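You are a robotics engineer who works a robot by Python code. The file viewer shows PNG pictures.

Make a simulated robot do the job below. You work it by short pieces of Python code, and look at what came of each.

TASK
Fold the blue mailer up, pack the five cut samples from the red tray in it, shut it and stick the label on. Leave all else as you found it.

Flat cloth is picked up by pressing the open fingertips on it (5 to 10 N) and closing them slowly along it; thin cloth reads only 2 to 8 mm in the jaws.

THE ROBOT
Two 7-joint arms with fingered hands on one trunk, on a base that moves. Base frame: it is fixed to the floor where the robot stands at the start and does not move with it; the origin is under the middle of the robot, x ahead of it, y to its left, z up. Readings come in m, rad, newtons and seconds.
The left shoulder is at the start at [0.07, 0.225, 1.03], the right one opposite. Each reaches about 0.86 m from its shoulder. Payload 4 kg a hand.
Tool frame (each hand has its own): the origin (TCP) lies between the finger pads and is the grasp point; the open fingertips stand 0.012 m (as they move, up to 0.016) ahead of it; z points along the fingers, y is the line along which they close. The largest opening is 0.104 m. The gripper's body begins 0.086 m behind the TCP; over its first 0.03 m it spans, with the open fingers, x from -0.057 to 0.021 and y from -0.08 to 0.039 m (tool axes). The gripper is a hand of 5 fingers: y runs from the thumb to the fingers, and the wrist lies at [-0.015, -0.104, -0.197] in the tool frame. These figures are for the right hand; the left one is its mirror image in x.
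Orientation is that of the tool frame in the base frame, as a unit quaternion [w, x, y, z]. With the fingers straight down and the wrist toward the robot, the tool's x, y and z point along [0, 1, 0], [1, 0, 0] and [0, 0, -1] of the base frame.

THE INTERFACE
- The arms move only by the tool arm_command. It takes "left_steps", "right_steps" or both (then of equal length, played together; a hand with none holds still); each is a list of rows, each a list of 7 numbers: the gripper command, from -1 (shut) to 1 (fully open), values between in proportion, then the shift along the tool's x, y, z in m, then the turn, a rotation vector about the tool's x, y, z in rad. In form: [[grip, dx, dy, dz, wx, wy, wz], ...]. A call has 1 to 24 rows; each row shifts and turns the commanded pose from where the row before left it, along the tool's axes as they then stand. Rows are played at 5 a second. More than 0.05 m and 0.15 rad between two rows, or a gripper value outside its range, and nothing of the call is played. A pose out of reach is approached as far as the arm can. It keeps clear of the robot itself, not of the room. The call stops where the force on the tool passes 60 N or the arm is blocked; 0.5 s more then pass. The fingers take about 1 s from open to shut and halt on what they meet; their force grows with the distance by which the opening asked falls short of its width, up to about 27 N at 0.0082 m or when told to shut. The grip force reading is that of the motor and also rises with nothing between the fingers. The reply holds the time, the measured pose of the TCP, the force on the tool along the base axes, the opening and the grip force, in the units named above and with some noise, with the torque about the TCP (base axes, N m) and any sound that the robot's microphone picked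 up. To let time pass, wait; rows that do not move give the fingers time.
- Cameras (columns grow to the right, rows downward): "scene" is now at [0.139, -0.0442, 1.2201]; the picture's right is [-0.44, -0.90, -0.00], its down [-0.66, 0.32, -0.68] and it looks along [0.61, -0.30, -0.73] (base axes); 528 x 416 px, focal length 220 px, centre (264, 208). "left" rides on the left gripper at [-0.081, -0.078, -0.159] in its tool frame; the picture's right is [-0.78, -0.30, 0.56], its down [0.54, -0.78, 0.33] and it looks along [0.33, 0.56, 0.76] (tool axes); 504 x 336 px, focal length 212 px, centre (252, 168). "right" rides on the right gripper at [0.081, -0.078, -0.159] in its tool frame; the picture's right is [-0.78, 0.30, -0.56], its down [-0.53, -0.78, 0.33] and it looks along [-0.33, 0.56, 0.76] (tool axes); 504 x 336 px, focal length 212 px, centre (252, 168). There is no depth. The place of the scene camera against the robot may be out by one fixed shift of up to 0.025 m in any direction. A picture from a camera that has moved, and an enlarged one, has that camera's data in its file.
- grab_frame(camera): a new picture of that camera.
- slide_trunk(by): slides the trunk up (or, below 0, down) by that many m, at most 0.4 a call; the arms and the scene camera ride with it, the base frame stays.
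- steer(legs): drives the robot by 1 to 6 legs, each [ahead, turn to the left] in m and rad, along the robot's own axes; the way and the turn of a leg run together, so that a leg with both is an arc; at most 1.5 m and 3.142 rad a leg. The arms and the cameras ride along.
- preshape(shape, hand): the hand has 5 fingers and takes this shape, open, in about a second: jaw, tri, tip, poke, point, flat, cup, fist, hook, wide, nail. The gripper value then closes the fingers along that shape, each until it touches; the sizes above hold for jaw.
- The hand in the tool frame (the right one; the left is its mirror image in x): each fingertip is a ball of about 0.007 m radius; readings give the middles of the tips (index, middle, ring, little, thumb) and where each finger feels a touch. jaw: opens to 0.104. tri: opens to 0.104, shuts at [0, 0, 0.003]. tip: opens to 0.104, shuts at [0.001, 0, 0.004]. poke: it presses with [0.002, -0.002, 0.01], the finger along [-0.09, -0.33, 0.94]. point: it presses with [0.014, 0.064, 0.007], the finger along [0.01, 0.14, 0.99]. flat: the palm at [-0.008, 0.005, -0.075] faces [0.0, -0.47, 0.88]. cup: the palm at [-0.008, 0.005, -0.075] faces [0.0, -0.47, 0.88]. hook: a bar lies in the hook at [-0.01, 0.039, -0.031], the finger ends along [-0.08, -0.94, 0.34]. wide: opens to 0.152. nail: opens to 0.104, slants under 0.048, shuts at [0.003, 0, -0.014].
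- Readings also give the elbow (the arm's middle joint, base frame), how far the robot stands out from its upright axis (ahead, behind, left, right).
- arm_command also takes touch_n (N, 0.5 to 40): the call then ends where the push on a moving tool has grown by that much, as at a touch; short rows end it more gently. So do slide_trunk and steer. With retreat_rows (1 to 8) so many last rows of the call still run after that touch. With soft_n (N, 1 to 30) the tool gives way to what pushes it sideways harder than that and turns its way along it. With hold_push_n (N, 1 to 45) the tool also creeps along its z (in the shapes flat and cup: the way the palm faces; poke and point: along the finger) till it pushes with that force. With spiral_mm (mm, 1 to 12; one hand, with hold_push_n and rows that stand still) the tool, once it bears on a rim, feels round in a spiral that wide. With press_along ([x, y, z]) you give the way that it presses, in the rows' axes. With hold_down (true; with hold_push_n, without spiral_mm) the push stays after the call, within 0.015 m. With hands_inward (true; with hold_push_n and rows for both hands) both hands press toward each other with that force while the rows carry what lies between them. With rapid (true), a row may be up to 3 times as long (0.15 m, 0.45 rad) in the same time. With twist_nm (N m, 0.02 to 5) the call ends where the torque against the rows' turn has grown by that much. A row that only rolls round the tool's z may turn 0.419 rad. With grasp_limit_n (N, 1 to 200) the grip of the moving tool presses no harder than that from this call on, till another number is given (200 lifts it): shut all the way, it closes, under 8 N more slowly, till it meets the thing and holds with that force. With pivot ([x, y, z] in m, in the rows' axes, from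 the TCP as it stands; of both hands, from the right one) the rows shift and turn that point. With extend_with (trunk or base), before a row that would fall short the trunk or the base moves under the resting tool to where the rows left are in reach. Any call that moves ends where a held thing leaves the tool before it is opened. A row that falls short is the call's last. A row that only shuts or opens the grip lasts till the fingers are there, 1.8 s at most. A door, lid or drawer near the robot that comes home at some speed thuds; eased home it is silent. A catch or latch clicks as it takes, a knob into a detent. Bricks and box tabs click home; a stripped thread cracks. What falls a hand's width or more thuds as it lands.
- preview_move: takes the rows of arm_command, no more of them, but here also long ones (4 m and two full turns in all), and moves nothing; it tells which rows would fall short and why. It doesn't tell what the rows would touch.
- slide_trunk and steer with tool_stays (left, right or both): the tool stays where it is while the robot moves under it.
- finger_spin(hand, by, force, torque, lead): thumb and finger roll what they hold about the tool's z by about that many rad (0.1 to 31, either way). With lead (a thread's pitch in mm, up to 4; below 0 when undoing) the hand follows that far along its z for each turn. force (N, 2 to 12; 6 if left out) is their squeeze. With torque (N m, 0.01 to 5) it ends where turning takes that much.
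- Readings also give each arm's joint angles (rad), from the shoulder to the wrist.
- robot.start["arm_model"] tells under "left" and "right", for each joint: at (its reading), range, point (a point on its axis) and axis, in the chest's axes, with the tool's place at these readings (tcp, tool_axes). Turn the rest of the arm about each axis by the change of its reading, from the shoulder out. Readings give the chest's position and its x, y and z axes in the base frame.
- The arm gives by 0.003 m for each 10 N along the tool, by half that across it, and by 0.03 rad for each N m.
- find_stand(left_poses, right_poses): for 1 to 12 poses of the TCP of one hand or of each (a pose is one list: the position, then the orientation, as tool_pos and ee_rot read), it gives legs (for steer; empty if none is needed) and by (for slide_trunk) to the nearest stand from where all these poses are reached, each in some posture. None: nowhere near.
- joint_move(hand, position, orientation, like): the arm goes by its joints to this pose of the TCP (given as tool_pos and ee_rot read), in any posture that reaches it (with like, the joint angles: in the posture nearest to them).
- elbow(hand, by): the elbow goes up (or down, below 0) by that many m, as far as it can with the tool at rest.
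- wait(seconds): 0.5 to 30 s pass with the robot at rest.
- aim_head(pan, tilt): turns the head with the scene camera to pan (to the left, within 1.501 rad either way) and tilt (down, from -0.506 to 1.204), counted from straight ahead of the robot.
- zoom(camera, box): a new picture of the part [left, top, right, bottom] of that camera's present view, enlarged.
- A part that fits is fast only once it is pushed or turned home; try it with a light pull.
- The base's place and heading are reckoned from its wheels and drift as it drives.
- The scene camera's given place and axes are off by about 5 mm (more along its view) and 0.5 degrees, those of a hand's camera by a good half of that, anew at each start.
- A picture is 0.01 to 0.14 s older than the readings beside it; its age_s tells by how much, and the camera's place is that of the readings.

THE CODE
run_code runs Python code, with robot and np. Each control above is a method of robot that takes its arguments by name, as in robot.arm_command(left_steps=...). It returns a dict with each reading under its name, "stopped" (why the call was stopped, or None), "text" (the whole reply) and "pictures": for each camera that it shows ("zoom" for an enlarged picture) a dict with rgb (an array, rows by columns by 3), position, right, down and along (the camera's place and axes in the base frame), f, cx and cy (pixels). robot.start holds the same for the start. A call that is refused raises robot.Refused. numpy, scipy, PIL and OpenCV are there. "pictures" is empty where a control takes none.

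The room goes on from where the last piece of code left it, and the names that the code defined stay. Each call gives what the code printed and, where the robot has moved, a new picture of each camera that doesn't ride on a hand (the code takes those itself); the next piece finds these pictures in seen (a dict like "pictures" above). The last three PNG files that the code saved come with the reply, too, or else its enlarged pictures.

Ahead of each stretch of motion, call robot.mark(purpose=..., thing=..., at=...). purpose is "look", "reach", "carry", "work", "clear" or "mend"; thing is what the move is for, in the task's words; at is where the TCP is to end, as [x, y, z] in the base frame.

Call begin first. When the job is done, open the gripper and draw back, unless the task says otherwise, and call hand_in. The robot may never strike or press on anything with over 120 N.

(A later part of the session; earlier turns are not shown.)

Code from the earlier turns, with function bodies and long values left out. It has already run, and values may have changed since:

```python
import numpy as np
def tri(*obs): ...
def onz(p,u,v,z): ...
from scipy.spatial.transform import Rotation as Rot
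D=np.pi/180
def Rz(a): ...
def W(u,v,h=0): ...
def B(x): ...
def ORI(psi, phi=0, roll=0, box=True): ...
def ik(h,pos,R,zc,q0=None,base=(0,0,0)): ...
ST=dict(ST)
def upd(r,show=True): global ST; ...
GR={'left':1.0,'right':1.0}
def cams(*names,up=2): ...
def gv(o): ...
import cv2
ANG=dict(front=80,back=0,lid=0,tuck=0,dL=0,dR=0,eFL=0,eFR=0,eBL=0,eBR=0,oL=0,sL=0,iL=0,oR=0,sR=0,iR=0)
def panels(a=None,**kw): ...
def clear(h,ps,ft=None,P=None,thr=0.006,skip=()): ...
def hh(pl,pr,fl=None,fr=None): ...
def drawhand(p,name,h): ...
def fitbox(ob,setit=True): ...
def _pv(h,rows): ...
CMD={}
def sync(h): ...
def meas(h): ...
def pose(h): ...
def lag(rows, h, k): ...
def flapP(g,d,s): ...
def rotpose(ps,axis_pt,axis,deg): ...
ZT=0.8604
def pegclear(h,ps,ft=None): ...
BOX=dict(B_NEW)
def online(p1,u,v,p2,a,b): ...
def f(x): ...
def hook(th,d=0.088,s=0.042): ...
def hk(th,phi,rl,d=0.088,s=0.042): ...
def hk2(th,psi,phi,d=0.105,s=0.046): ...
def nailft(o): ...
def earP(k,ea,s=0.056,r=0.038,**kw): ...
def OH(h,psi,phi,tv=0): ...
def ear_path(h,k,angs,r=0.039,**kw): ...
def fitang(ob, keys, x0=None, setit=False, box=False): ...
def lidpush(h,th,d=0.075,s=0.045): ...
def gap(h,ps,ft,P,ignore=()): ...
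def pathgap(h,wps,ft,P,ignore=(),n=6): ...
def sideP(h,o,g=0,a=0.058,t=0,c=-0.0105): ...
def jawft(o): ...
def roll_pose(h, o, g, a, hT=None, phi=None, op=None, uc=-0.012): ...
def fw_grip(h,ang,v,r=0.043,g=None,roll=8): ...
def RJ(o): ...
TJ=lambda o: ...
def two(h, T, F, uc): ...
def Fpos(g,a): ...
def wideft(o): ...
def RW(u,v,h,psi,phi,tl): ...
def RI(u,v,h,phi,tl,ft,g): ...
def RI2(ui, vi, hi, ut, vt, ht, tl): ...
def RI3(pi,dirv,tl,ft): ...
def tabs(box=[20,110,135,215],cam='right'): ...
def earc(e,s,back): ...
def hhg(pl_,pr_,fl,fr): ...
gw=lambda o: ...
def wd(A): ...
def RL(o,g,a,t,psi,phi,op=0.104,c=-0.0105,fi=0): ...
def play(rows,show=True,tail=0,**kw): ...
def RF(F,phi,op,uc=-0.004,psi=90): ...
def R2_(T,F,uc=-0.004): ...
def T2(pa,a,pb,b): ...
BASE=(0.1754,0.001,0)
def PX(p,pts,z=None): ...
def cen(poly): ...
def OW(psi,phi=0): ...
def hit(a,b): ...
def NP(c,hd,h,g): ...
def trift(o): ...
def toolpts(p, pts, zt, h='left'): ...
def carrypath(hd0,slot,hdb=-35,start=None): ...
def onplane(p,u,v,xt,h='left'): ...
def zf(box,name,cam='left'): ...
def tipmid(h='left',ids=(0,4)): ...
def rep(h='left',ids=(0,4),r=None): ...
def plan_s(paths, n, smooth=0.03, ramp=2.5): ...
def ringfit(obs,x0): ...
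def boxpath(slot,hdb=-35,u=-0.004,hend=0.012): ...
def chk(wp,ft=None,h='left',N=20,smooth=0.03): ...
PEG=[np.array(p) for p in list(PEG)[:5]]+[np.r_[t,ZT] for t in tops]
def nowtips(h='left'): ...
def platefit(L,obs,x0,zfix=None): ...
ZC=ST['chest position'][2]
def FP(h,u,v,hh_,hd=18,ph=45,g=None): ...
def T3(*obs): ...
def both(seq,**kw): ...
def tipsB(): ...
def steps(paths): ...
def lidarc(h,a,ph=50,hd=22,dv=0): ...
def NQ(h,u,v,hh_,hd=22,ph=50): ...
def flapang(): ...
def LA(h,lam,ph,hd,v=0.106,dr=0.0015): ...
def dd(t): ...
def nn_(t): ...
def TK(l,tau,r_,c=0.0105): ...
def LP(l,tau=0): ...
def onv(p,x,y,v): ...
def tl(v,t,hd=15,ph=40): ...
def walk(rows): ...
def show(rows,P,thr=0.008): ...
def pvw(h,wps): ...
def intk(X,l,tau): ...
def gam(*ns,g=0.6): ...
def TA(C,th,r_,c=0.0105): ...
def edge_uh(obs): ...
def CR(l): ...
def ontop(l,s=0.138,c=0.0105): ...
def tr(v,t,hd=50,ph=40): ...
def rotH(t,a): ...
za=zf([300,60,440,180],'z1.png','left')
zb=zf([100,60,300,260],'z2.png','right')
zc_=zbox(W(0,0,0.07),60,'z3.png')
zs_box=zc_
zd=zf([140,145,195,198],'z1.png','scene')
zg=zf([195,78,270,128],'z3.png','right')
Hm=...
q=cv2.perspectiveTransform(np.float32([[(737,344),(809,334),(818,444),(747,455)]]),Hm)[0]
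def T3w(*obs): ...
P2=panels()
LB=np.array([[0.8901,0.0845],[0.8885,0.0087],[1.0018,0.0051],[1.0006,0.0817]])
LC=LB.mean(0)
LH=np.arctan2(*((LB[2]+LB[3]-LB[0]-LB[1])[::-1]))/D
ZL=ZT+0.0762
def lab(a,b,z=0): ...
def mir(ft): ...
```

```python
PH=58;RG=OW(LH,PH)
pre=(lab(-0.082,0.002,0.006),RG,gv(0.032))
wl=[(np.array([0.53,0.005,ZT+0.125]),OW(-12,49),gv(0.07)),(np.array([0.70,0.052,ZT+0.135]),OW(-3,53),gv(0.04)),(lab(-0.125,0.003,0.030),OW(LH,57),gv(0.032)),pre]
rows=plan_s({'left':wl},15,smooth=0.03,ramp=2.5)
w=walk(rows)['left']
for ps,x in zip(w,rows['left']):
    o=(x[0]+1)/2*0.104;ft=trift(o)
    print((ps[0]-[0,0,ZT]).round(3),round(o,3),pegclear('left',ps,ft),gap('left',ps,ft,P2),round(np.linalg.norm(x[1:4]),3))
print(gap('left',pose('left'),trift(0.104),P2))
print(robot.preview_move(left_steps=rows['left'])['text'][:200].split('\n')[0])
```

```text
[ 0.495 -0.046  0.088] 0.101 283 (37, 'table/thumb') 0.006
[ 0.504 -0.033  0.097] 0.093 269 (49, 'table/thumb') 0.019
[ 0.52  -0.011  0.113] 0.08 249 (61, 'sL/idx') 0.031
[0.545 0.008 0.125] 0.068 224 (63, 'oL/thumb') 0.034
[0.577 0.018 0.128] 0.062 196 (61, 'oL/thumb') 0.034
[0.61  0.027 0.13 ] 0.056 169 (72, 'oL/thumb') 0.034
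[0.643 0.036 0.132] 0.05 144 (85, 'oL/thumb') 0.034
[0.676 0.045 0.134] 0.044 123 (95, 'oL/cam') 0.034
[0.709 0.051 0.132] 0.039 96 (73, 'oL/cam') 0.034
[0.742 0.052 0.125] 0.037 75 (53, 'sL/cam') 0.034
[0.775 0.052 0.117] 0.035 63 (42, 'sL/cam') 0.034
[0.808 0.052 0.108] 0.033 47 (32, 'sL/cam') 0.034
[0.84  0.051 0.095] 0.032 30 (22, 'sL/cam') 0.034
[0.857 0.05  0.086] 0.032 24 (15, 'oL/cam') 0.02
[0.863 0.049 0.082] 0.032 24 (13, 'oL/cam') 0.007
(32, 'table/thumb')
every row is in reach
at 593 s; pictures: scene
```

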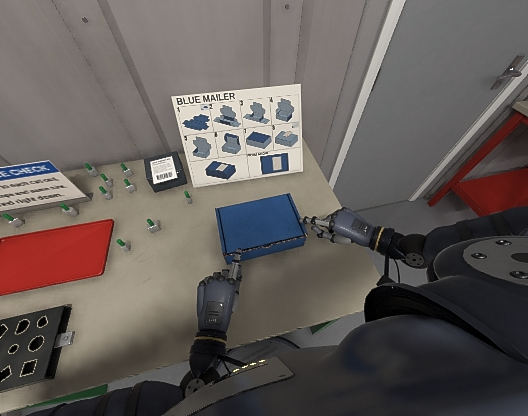

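```python
robot.mark(purpose='reach',thing='label',at=pre[0].tolist())
r=upd(robot.preshape(shape='tri',hand='left'),show=False);GR['left']=1.0;CMD.pop('left',None)
rows=plan_s({'left':wl},15,smooth=0.03,ramp=2.5)
r=play(rows);rep('left',(0,1,4))
P0=cams('scene','left','right')
za=zf([170,130,330,290],'z1.png','left');zd=zf([140,145,205,215],'z2.png','scene');gam('z1.png','z2.png',g=0.7)
```

```text
t 598.8 stopped: None
  left box [0.2085 0.2572 0.0785] F [0.4, 0.0, 0.4] T [0.0, -0.03, -0.01] op 0.0322 ff 0.0 q [ 0.75  0.29 -1.39  1.21 -1.04 -1.01  2.02]
  right box [-0.0894 -0.146   0.082 ] F [0.1, -0.8, 0.5] T [0.01, 0.0, -0.01] op 0.0 ff 0.1 q [ 0.8   1.64 -1.96  2.14  1.3   0.7  -0.36]
   > left joints allow a turn about the tool's z of: [5.585, -1.92]
tipsW [[0.8786, 0.0393, 0.0988], [0.8797, 0.0568, 0.0993], [0.8535, 0.0487, 0.0601]] tool [[-0.009, 0.0228, 0.0038], [0.0085, 0.0235, 0.004], [-0.0004, -0.0235, 0.0028]] op 0.0322 ff 0.0 touch None
at 599 s; pictures: scene, right.png, z1.png, z2.png
```

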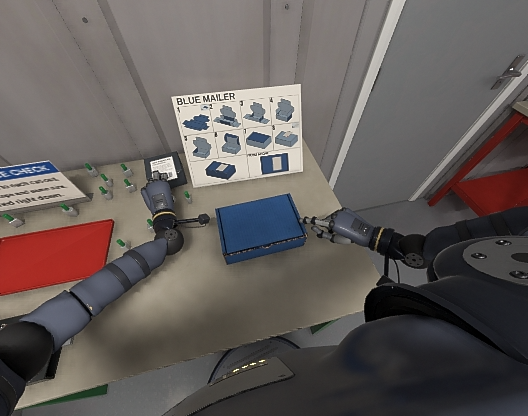

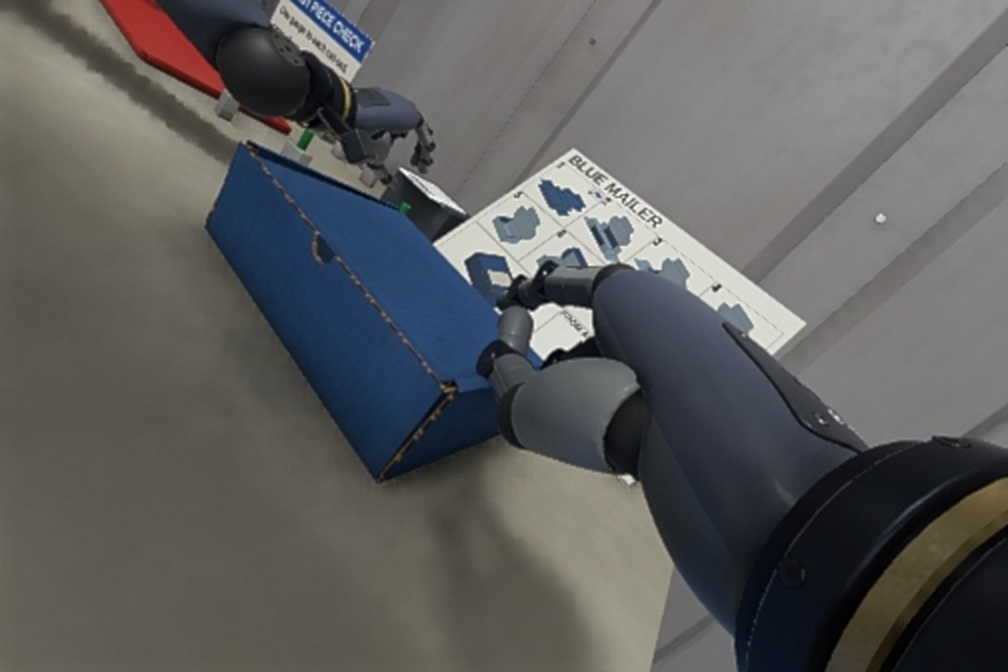

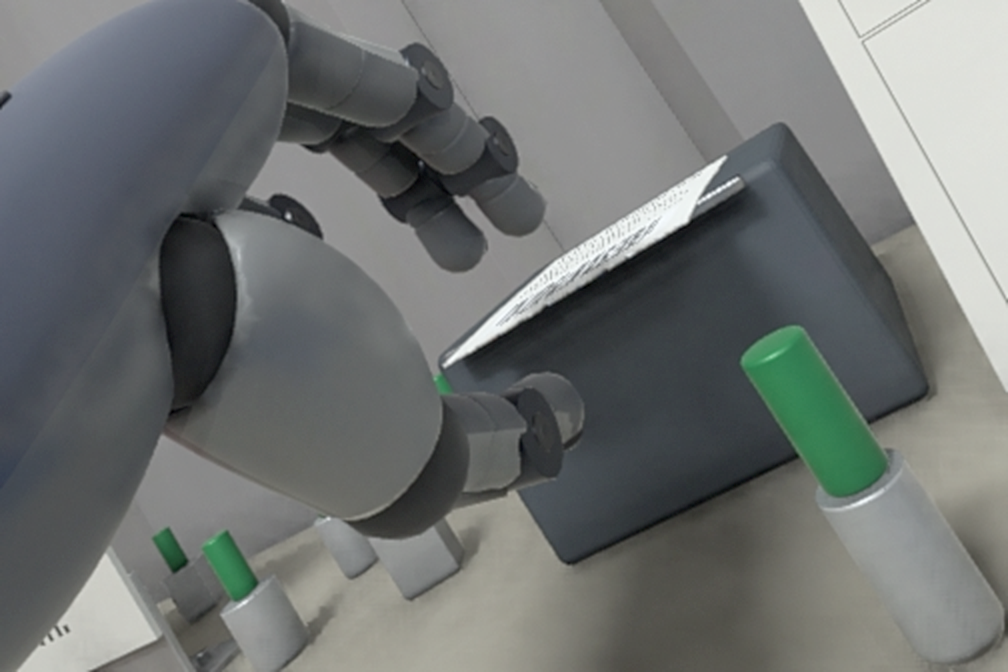

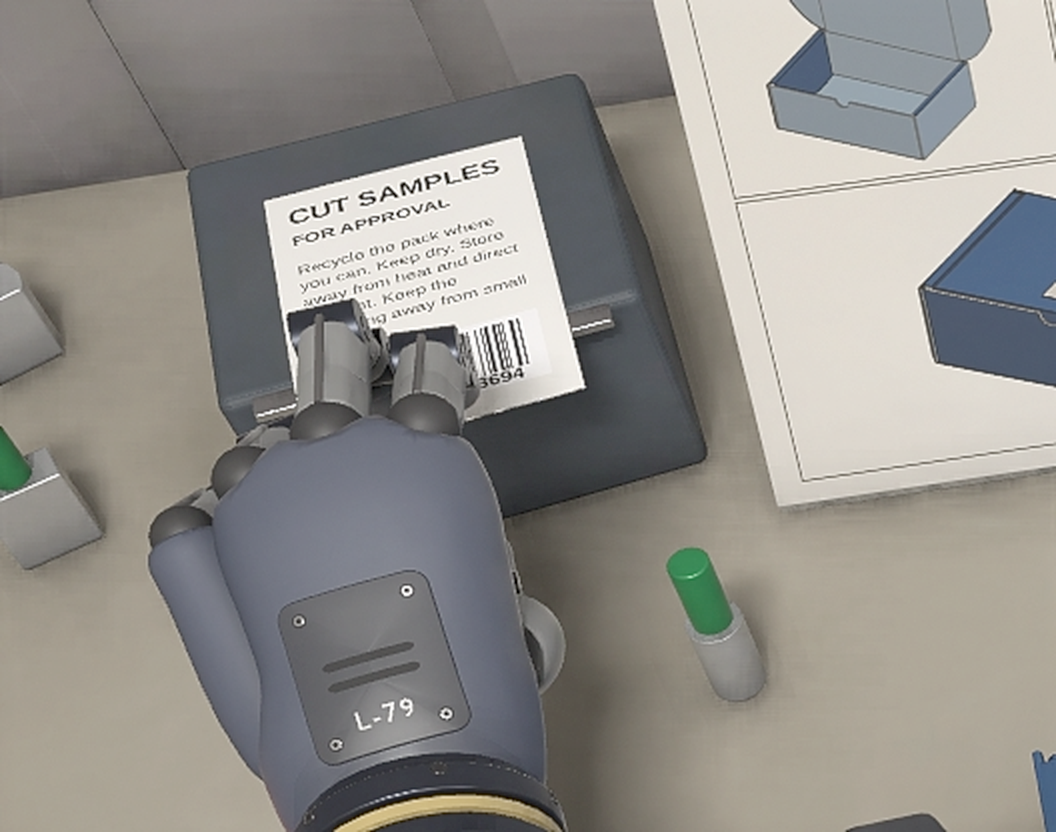

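```python
print('FR',T3w((za,689,220),(zd,585,387)),T3w((za,689,220),(zg,277,283)))
print('FL',T3w((za,443,366),(zg,52,70)))
print('BR',T3w((za,727,156),(zd,522,136)))
print('bar',T3w((za,744,185),(zd,612,324)),T3w((za,744,185),(zg,368,350)))
print('body bottom R',T3w((za,928,393),(zd,704,459)))
zg2=zf([170,55,240,115],'z3.png','right');gam('z3.png')
```

```text
FR (array([0.8907, 0.0087, 0.0738]), array([0.0004, 0.0004])) (array([0.888 , 0.0079, 0.075 ]), array([0.0009, 0.0009]))
FL (array([0.8856, 0.0802, 0.0763]), array([0.0012, 0.0012]))
BR (array([1.0053, 0.0055, 0.0743]), array([0.0002, 0.0002]))
bar (array([ 0.9153, -0.0034,  0.0716]), array([0.0005, 0.0005])) (array([ 0.9156, -0.0038,  0.0728]), array([0.0012, 0.0012]))
body bottom R (array([ 0.9231, -0.0121,  0.0016]), array([0.0003, 0.0003]))
at 599 s; pictures: z3.png
```

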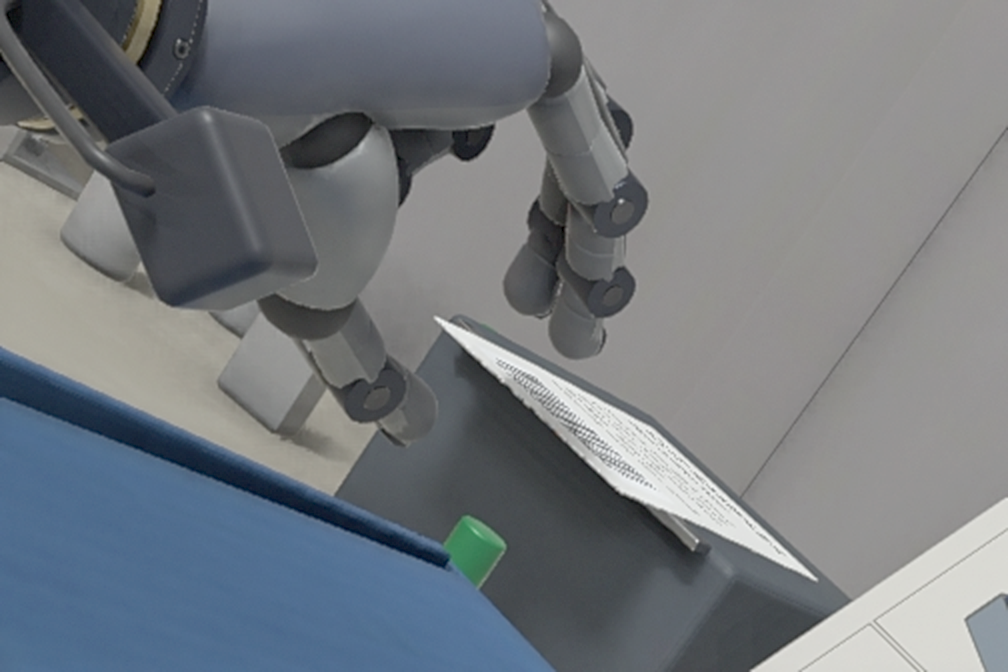

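```python
G=np.array([0.9035,0.0465,ZT+0.0768]);p0=pose('left')[0]
wl=[(p0+(G-p0)*f+[0,0,dz],RG,gv(o)) for f,dz,o in((0.2,-0.001,0.031),(0.55,-0.0015,0.027),(0.85,-0.0005,0.021),(1,0,0.015),(1,0,0.006),(1,0,0.0))]
robot.mark(purpose='reach',thing='label',at=G.tolist())
r=play(steps({'left':wl}),tail=3,grasp_limit_n=9);rep('left',(0,1,4))
za=zf([170,100,330,260],'z1.png','left');zd=zf([140,145,205,215],'z2.png','scene');zg2=zf([175,55,245,115],'z3.png','right');gam('z1.png','z2.png','z3.png',g=0.7)
```

```text
t 602.3 stopped: None
  left box [0.2475 0.2611 0.0748] F [0.5, 0.8, 3.0] T [0.01, -0.07, 0.02] op 0.0051 ff 8.8 q [ 0.8   0.2  -1.38  0.99 -1.09 -0.93  2.13]
  right box [-0.0896 -0.1462  0.082 ] F [0.6, 0.9, -0.4] T [-0.03, -0.02, -0.01] op 0.0 ff 0.1 q [ 0.8   1.64 -1.96  2.14  1.3   0.7  -0.35]
   > left_mean force: [0.22, -0.23, 2.02]
   > left_touch: [[-0.0079, 0.0039, 0.0065], [0.0075, 0.0053, 0.008], -, -, [0.0, -0.002, -0.0055]]
   > right_mean force: [-0.17, 0.03, -0.07]
   > left joints allow a turn about the tool's z of: [5.585, -1.745]
tipsW [[0.9097, 0.0387, 0.0832], [0.9096, 0.056, 0.0833], [0.9018, 0.0467, 0.0716]] tool [[-0.0079, 0.0084, 0.0033], [0.0094, 0.0081, 0.0027], [-0.0001, -0.0058, 0.0025]] op 0.0051 ff 8.8 touch [[-0.0079, 0.0039, 0.0065], [0.0075, 0.0053, 0.008], None, None, [0.0, -0.002, -0.0055]]
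at 602 s; pictures: scene, z1.png, z2.png, z3.png
```

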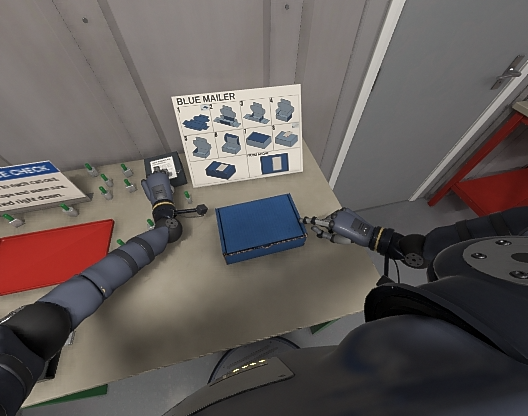

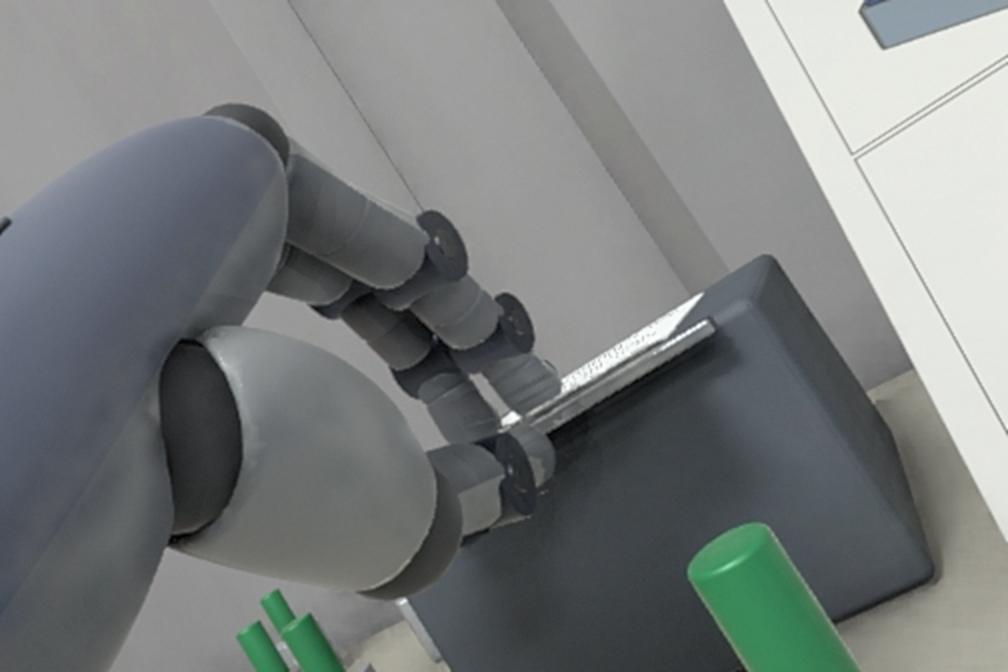

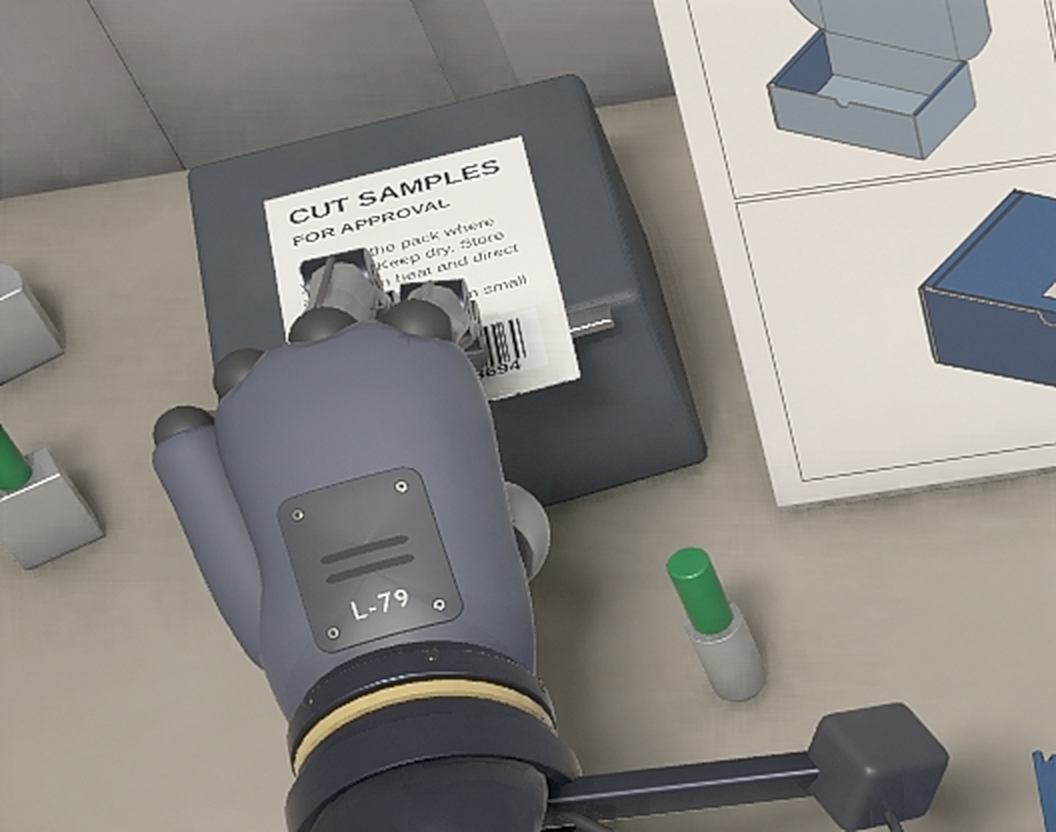

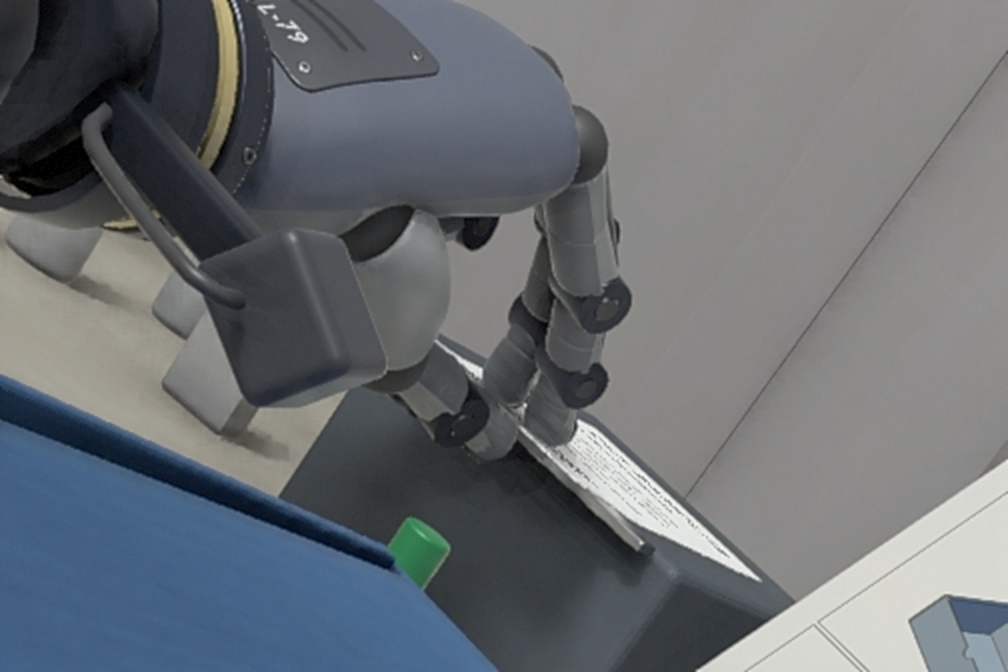

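```python
p0=pose('left')[0]
wl=[(p0+np.array(d),RG,-1) for d in((-0.001,0,0.004),(-0.003,0,0.009),(-0.005,0,0.014),(-0.008,0,0.019),(-0.011,0,0.024))]
robot.mark(purpose='carry',thing='label',at=W(-0.043,-0.019,0.11).tolist())
r=play(steps({'left':wl}),touch_n=7);rep('left',(0,1,4))
za=zf([170,100,330,260],'z1.png','left');zd=zf([140,140,205,210],'z2.png','scene');zg2=zf([175,55,245,115],'z3.png','right');gam('z1.png','z2.png','z3.png',g=0.7)
```

```text
t 603.8 stopped: None
  left box [0.2362 0.2578 0.0976] F [-0.3, -0.2, -0.9] T [0.0, 0.0, -0.02] op 0.0038 ff 8.8 q [ 0.81  0.26 -1.37  1.15 -1.01 -0.96  2.01]
  right box [-0.0895 -0.146   0.0822] F [0.1, -0.1, -0.5] T [-0.01, 0.01, 0.01] op 0.0 ff 0.0 q [ 0.8   1.64 -1.96  2.14  1.3   0.69 -0.35]
   > left_touch: [[-0.0081, 0.0009, 0.0028], [0.0098, 0.0004, 0.0021], -, -, [-0.0004, -0.0002, 0.0025]]
   > left joints allow a turn about the tool's z of: [5.585, -1.92]
tipsW [[0.8965, 0.0367, 0.1045], [0.8976, 0.0543, 0.104], [0.8895, 0.0441, 0.0953]] tool [[-0.0083, 0.0063, 0.0028], [0.0093, 0.0062, 0.0034], [-0.0011, -0.0053, 0.0015]] op 0.0038 ff 8.8 touch [[-0.0081, 0.0009, 0.0028], [0.0098, 0.0004, 0.0021], None, None, [-0.0004, -0.0002, 0.0025]]
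at 604 s; pictures: scene, z1.png, z2.png, z3.png
```

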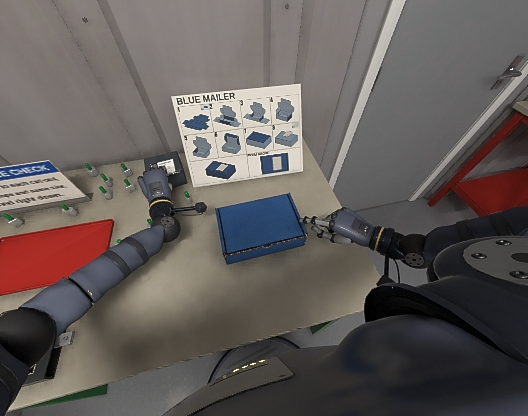

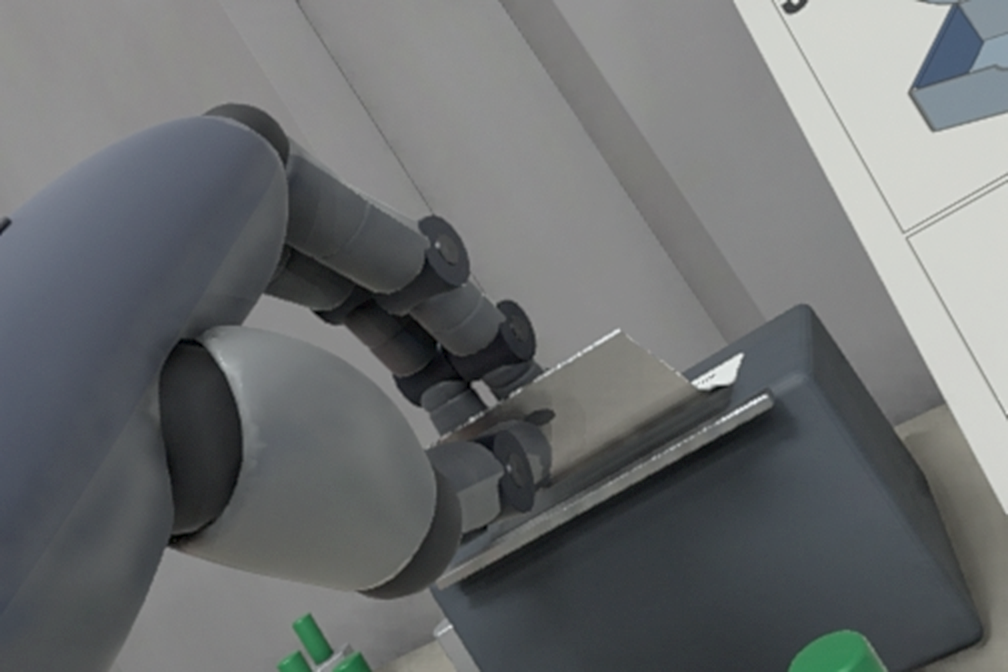

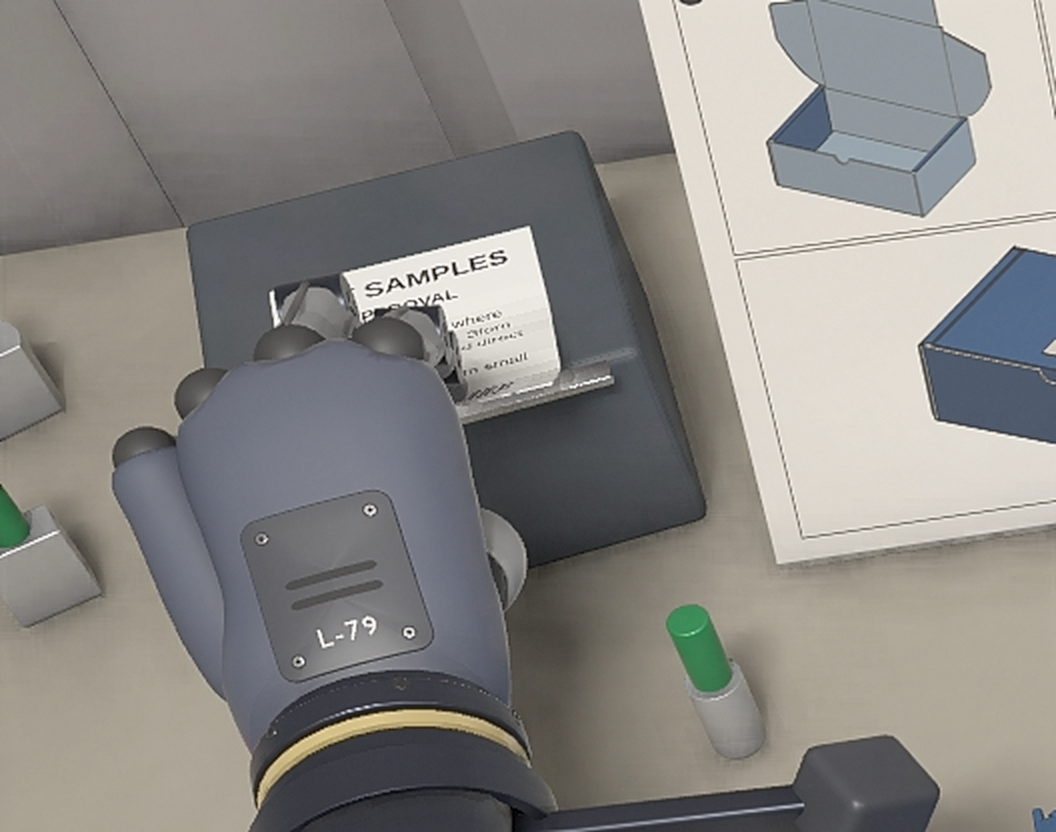

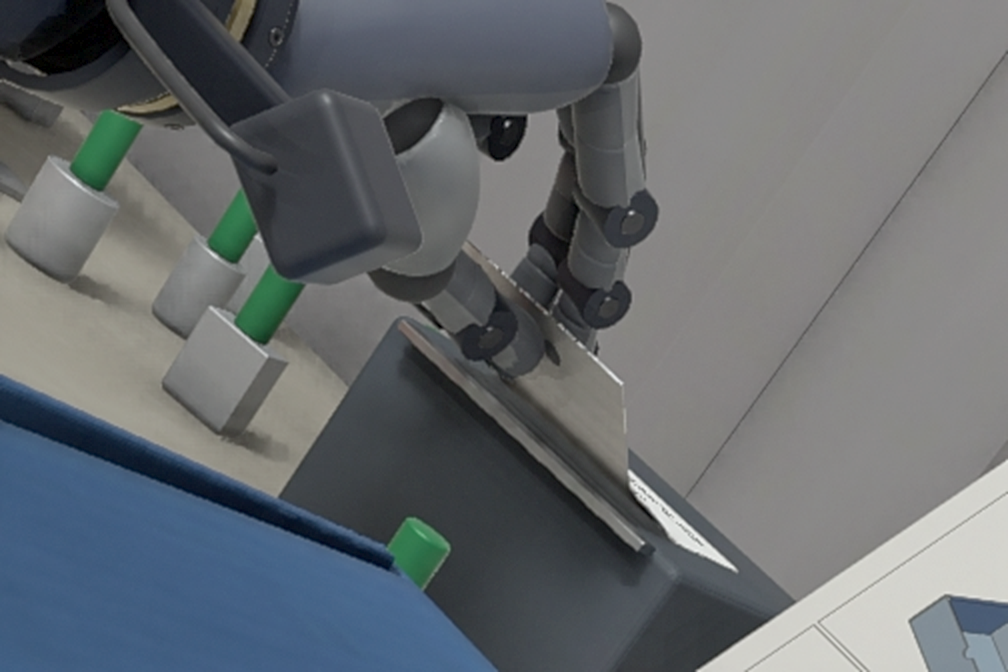

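```python
wl=[(np.array([0.878,0.046,ZT+0.150]),OW(LH,61),-1),(np.array([0.83,0.030,ZT+0.188]),OW(-3,67),-1),(np.array([0.735,-0.035,ZT+0.190]),OW(-6,72),-1)]
rows=plan_s({'left':wl},11,smooth=0.025,ramp=2.5)
for ps in walk(rows)['left']:print((ps[0]-[0,0,ZT]).round(3),pegclear('left',ps),gap('left',ps,ST['left_fingertips'],P2))
t=robot.preview_move(left_steps=rows['left'])['text'];print(t[:200].split('\n')[0])
if t.startswith('every'):
    r=play(rows);rep('left',(0,1,4))
    P0=cams('scene','left','right')
```

```text
[0.891 0.046 0.106] 42 (30, 'sL/cam')
[0.887 0.046 0.121] 53 (39, 'sL/cam')
[0.877 0.045 0.145] 71 (54, 'sL/cam')
[0.86  0.04  0.164] 85 (63, 'sL/cam')
[0.839 0.033 0.179] 99 (68, 'sL/cam')
[0.817 0.021 0.188] 108 (68, 'sL/cam')
[0.796 0.007 0.189] 113 (65, 'sL/cam')
[ 0.774 -0.008  0.189] 123 (64, 'oL/wrist')
[ 0.752 -0.023  0.19 ] 136 (56, 'oL/wrist')
[ 0.739 -0.032  0.19 ] 145 (55, 'oL/wrist')
[ 0.735 -0.035  0.19 ] 148 (54, 'oL/wrist')
every row is in reach
t 606.4 stopped: None
  left box [0.0946 0.1558 0.186 ] F [-0.1, -0.4, -0.1] T [-0.02, 0.04, 0.02] op 0.0037 ff 9.4 q [ 0.68  0.3  -1.47  1.68 -1.23 -1.32  1.76]
  right box [-0.0893 -0.1459  0.082 ] F [-0.3, 0.0, -0.9] T [0.02, 0.0, -0.03] op 0.0 ff 0.0 q [ 0.8   1.64 -1.96  2.14  1.3   0.69 -0.35]
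   > left_touch: [[-0.0089, 0.0012, 0.0034], [0.0081, 0.0011, 0.0022], -, -, [0.0, 0.0005, 0.0017]]
   > left joints allow a turn about the tool's z of: [2.967, -1.222]
tipsW [[0.7395, -0.0431, 0.1941], [0.7419, -0.0257, 0.1938], [0.7355, -0.0355, 0.1835]] tool [[-0.0083, 0.0063, 0.0028], [0.0093, 0.0062, 0.0034], [-0.0011, -0.0053, 0.0015]] op 0.0037 ff 9.4 touch [[-0.0089, 0.0012, 0.0034], [0.0081, 0.0011, 0.0022], None, None, [0.0, 0.0005, 0.0017]]
at 606 s; pictures: scene, scene.png, left.png, right.png
```

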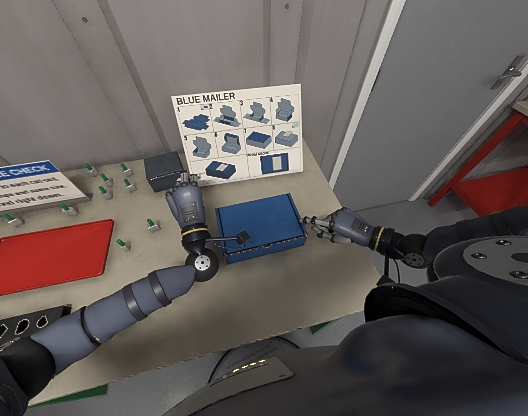

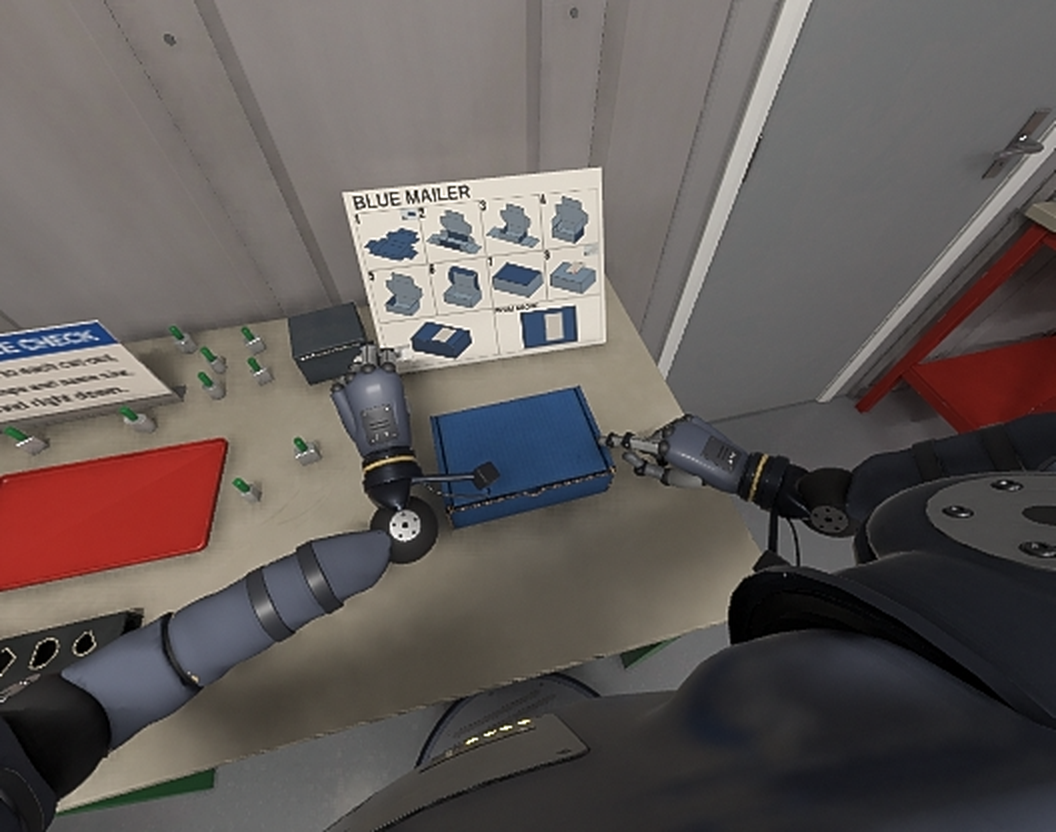

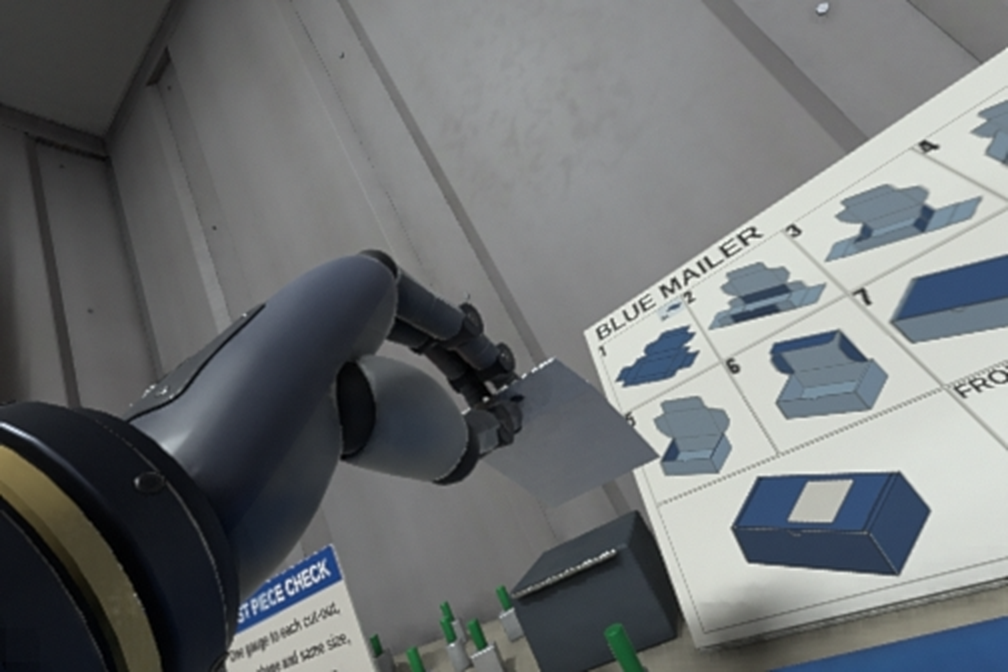

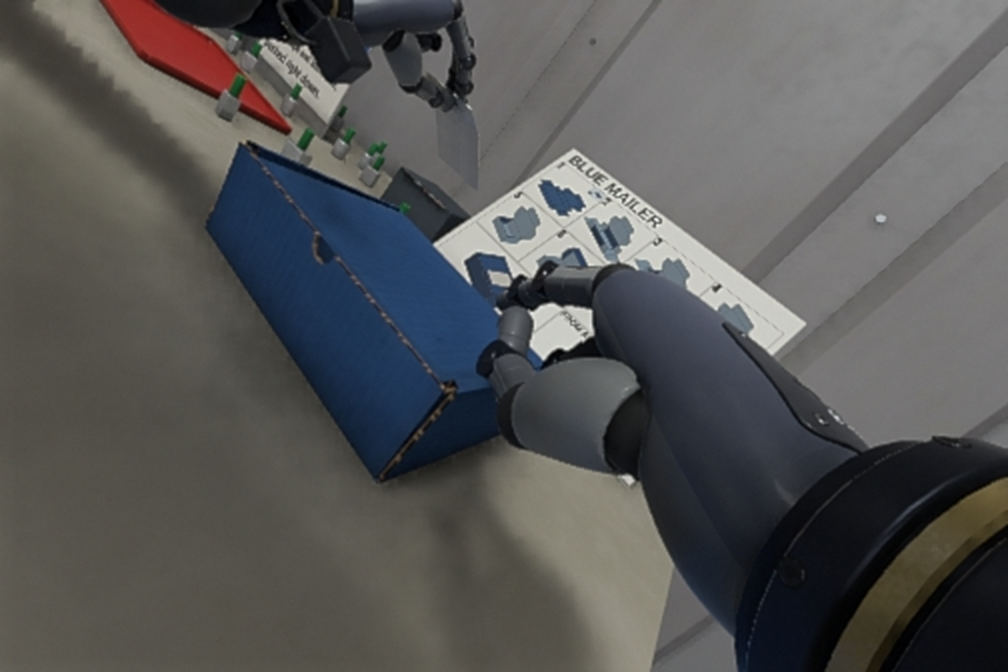

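```python
za=zf([220,165,345,265],'z1.png','left');zb=zf([190,35,270,105],'z2.png','right');zd=zf([165,160,220,200],'z3.png','scene');gam('z1.png','z2.png',g=0.7)
```

```text
at 606 s; pictures: z3.png, z1.png, z2.png
```

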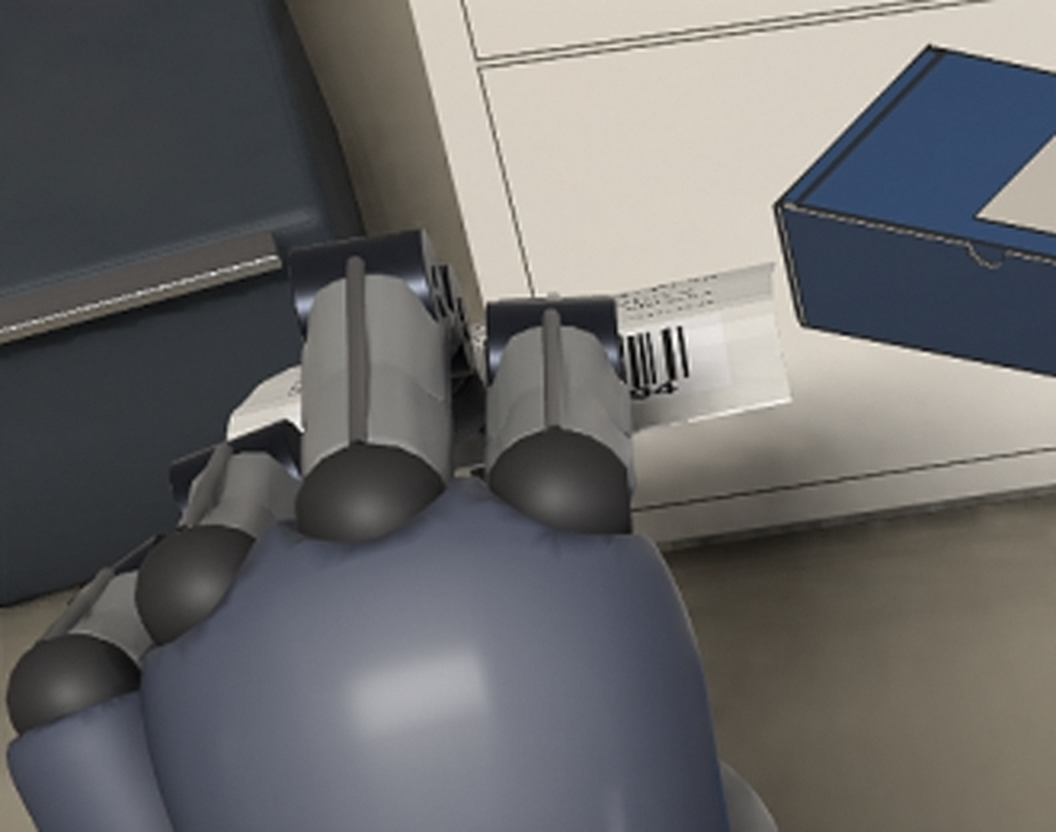

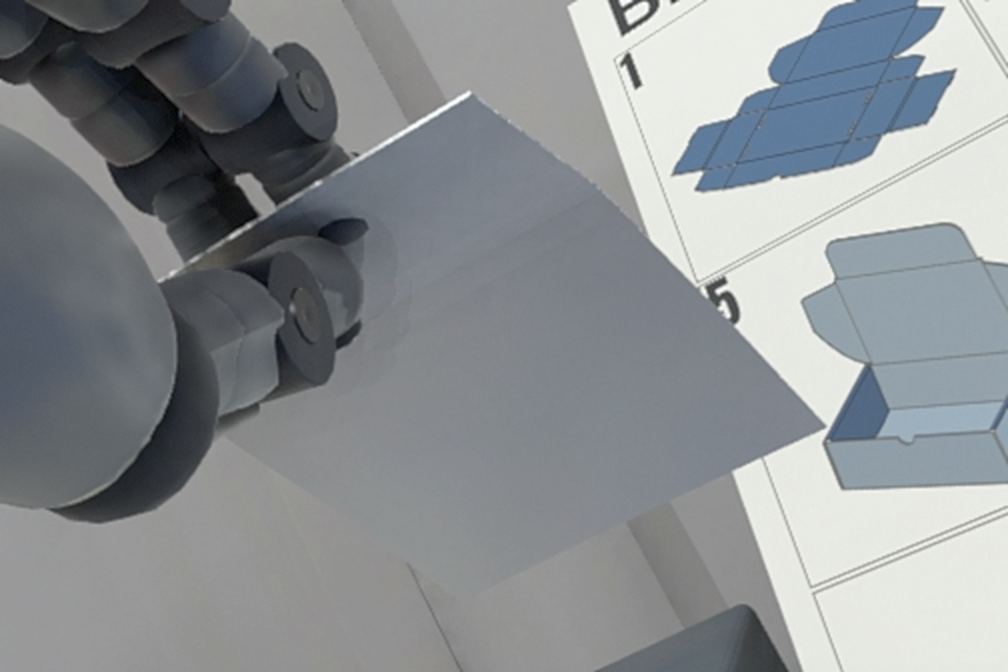

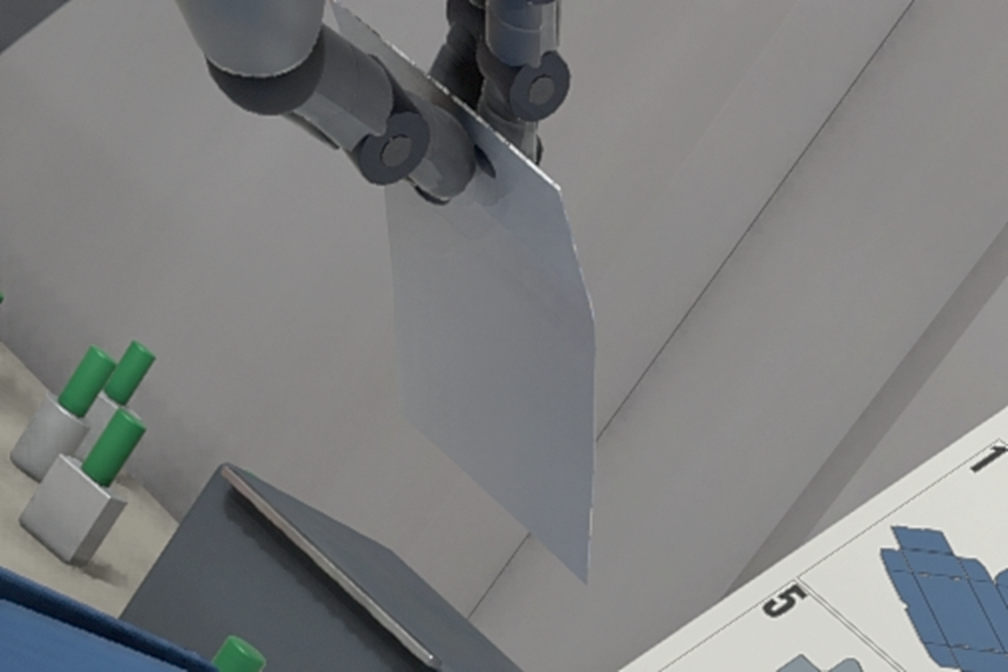

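```python
m=meas('left');Hd=Rz(-6*D)
LT={}
for n,obs in(('FR',[(za,470,93),(zb,560,187),(zd,792,401)]),('FR2',[(za,470,93),(zb,560,187)]),('kink',[(za,598,190),(zb,594,320)]),('BR',[(za,825,427),(zb,587,584)]),('BL',[(za,466,596),(zb,405,420)])):
    x,e=tri(*[(p,u/2,v/2) for p,u,v in obs]);LT[n]=x
    print(n,(x-[0,0,ZT]).round(4),np.round(e,4),'rel',(Hd.T@(x-m[0])).round(4),'tool',(m[1].T@(x-m[0])).round(4))
print(np.linalg.norm(LT['BR']-LT['BL']),np.linalg.norm(LT['FR2']-LT['kink']),np.linalg.norm(LT['BR']-LT['kink']))
print(Rot.from_matrix(pose('left')[1].T@m[1]).as_rotvec(),m[0]-pose('left')[0])
```

```text
FR [ 0.7211 -0.0711  0.1938] [0.0007 0.0011 0.0005] rel [-0.0108 -0.038   0.0048] tool [-0.038   0.0012 -0.0118]
FR2 [ 0.7232 -0.0705  0.1942] [0.0008 0.0008] rel [-0.0088 -0.0372  0.0052] tool [-0.0372  0.0022 -0.01  ]
kink [ 0.7569 -0.074   0.1795] [0.0008 0.0008] rel [ 0.0251 -0.0372 -0.0095] tool [-0.0372 -0.0014  0.0267]
BR [ 0.8169 -0.0796  0.1316] [0.0004 0.0004] rel [ 0.0854 -0.0365 -0.0574] tool [-0.0366 -0.0284  0.0988]
BL [ 0.8267 -0.005   0.1318] [0.0001 0.0001] rel [ 0.0873  0.0387 -0.0572] tool [ 0.0386 -0.0275  0.1008]
0.0752412121114486 0.03693277677077642 0.07697902311669068
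[-0.00152366  0.00216488 -0.00165611] [ 0.0008  0.0006 -0.001 ]
at 606 s; pictures: none, as the robot has not moved
```

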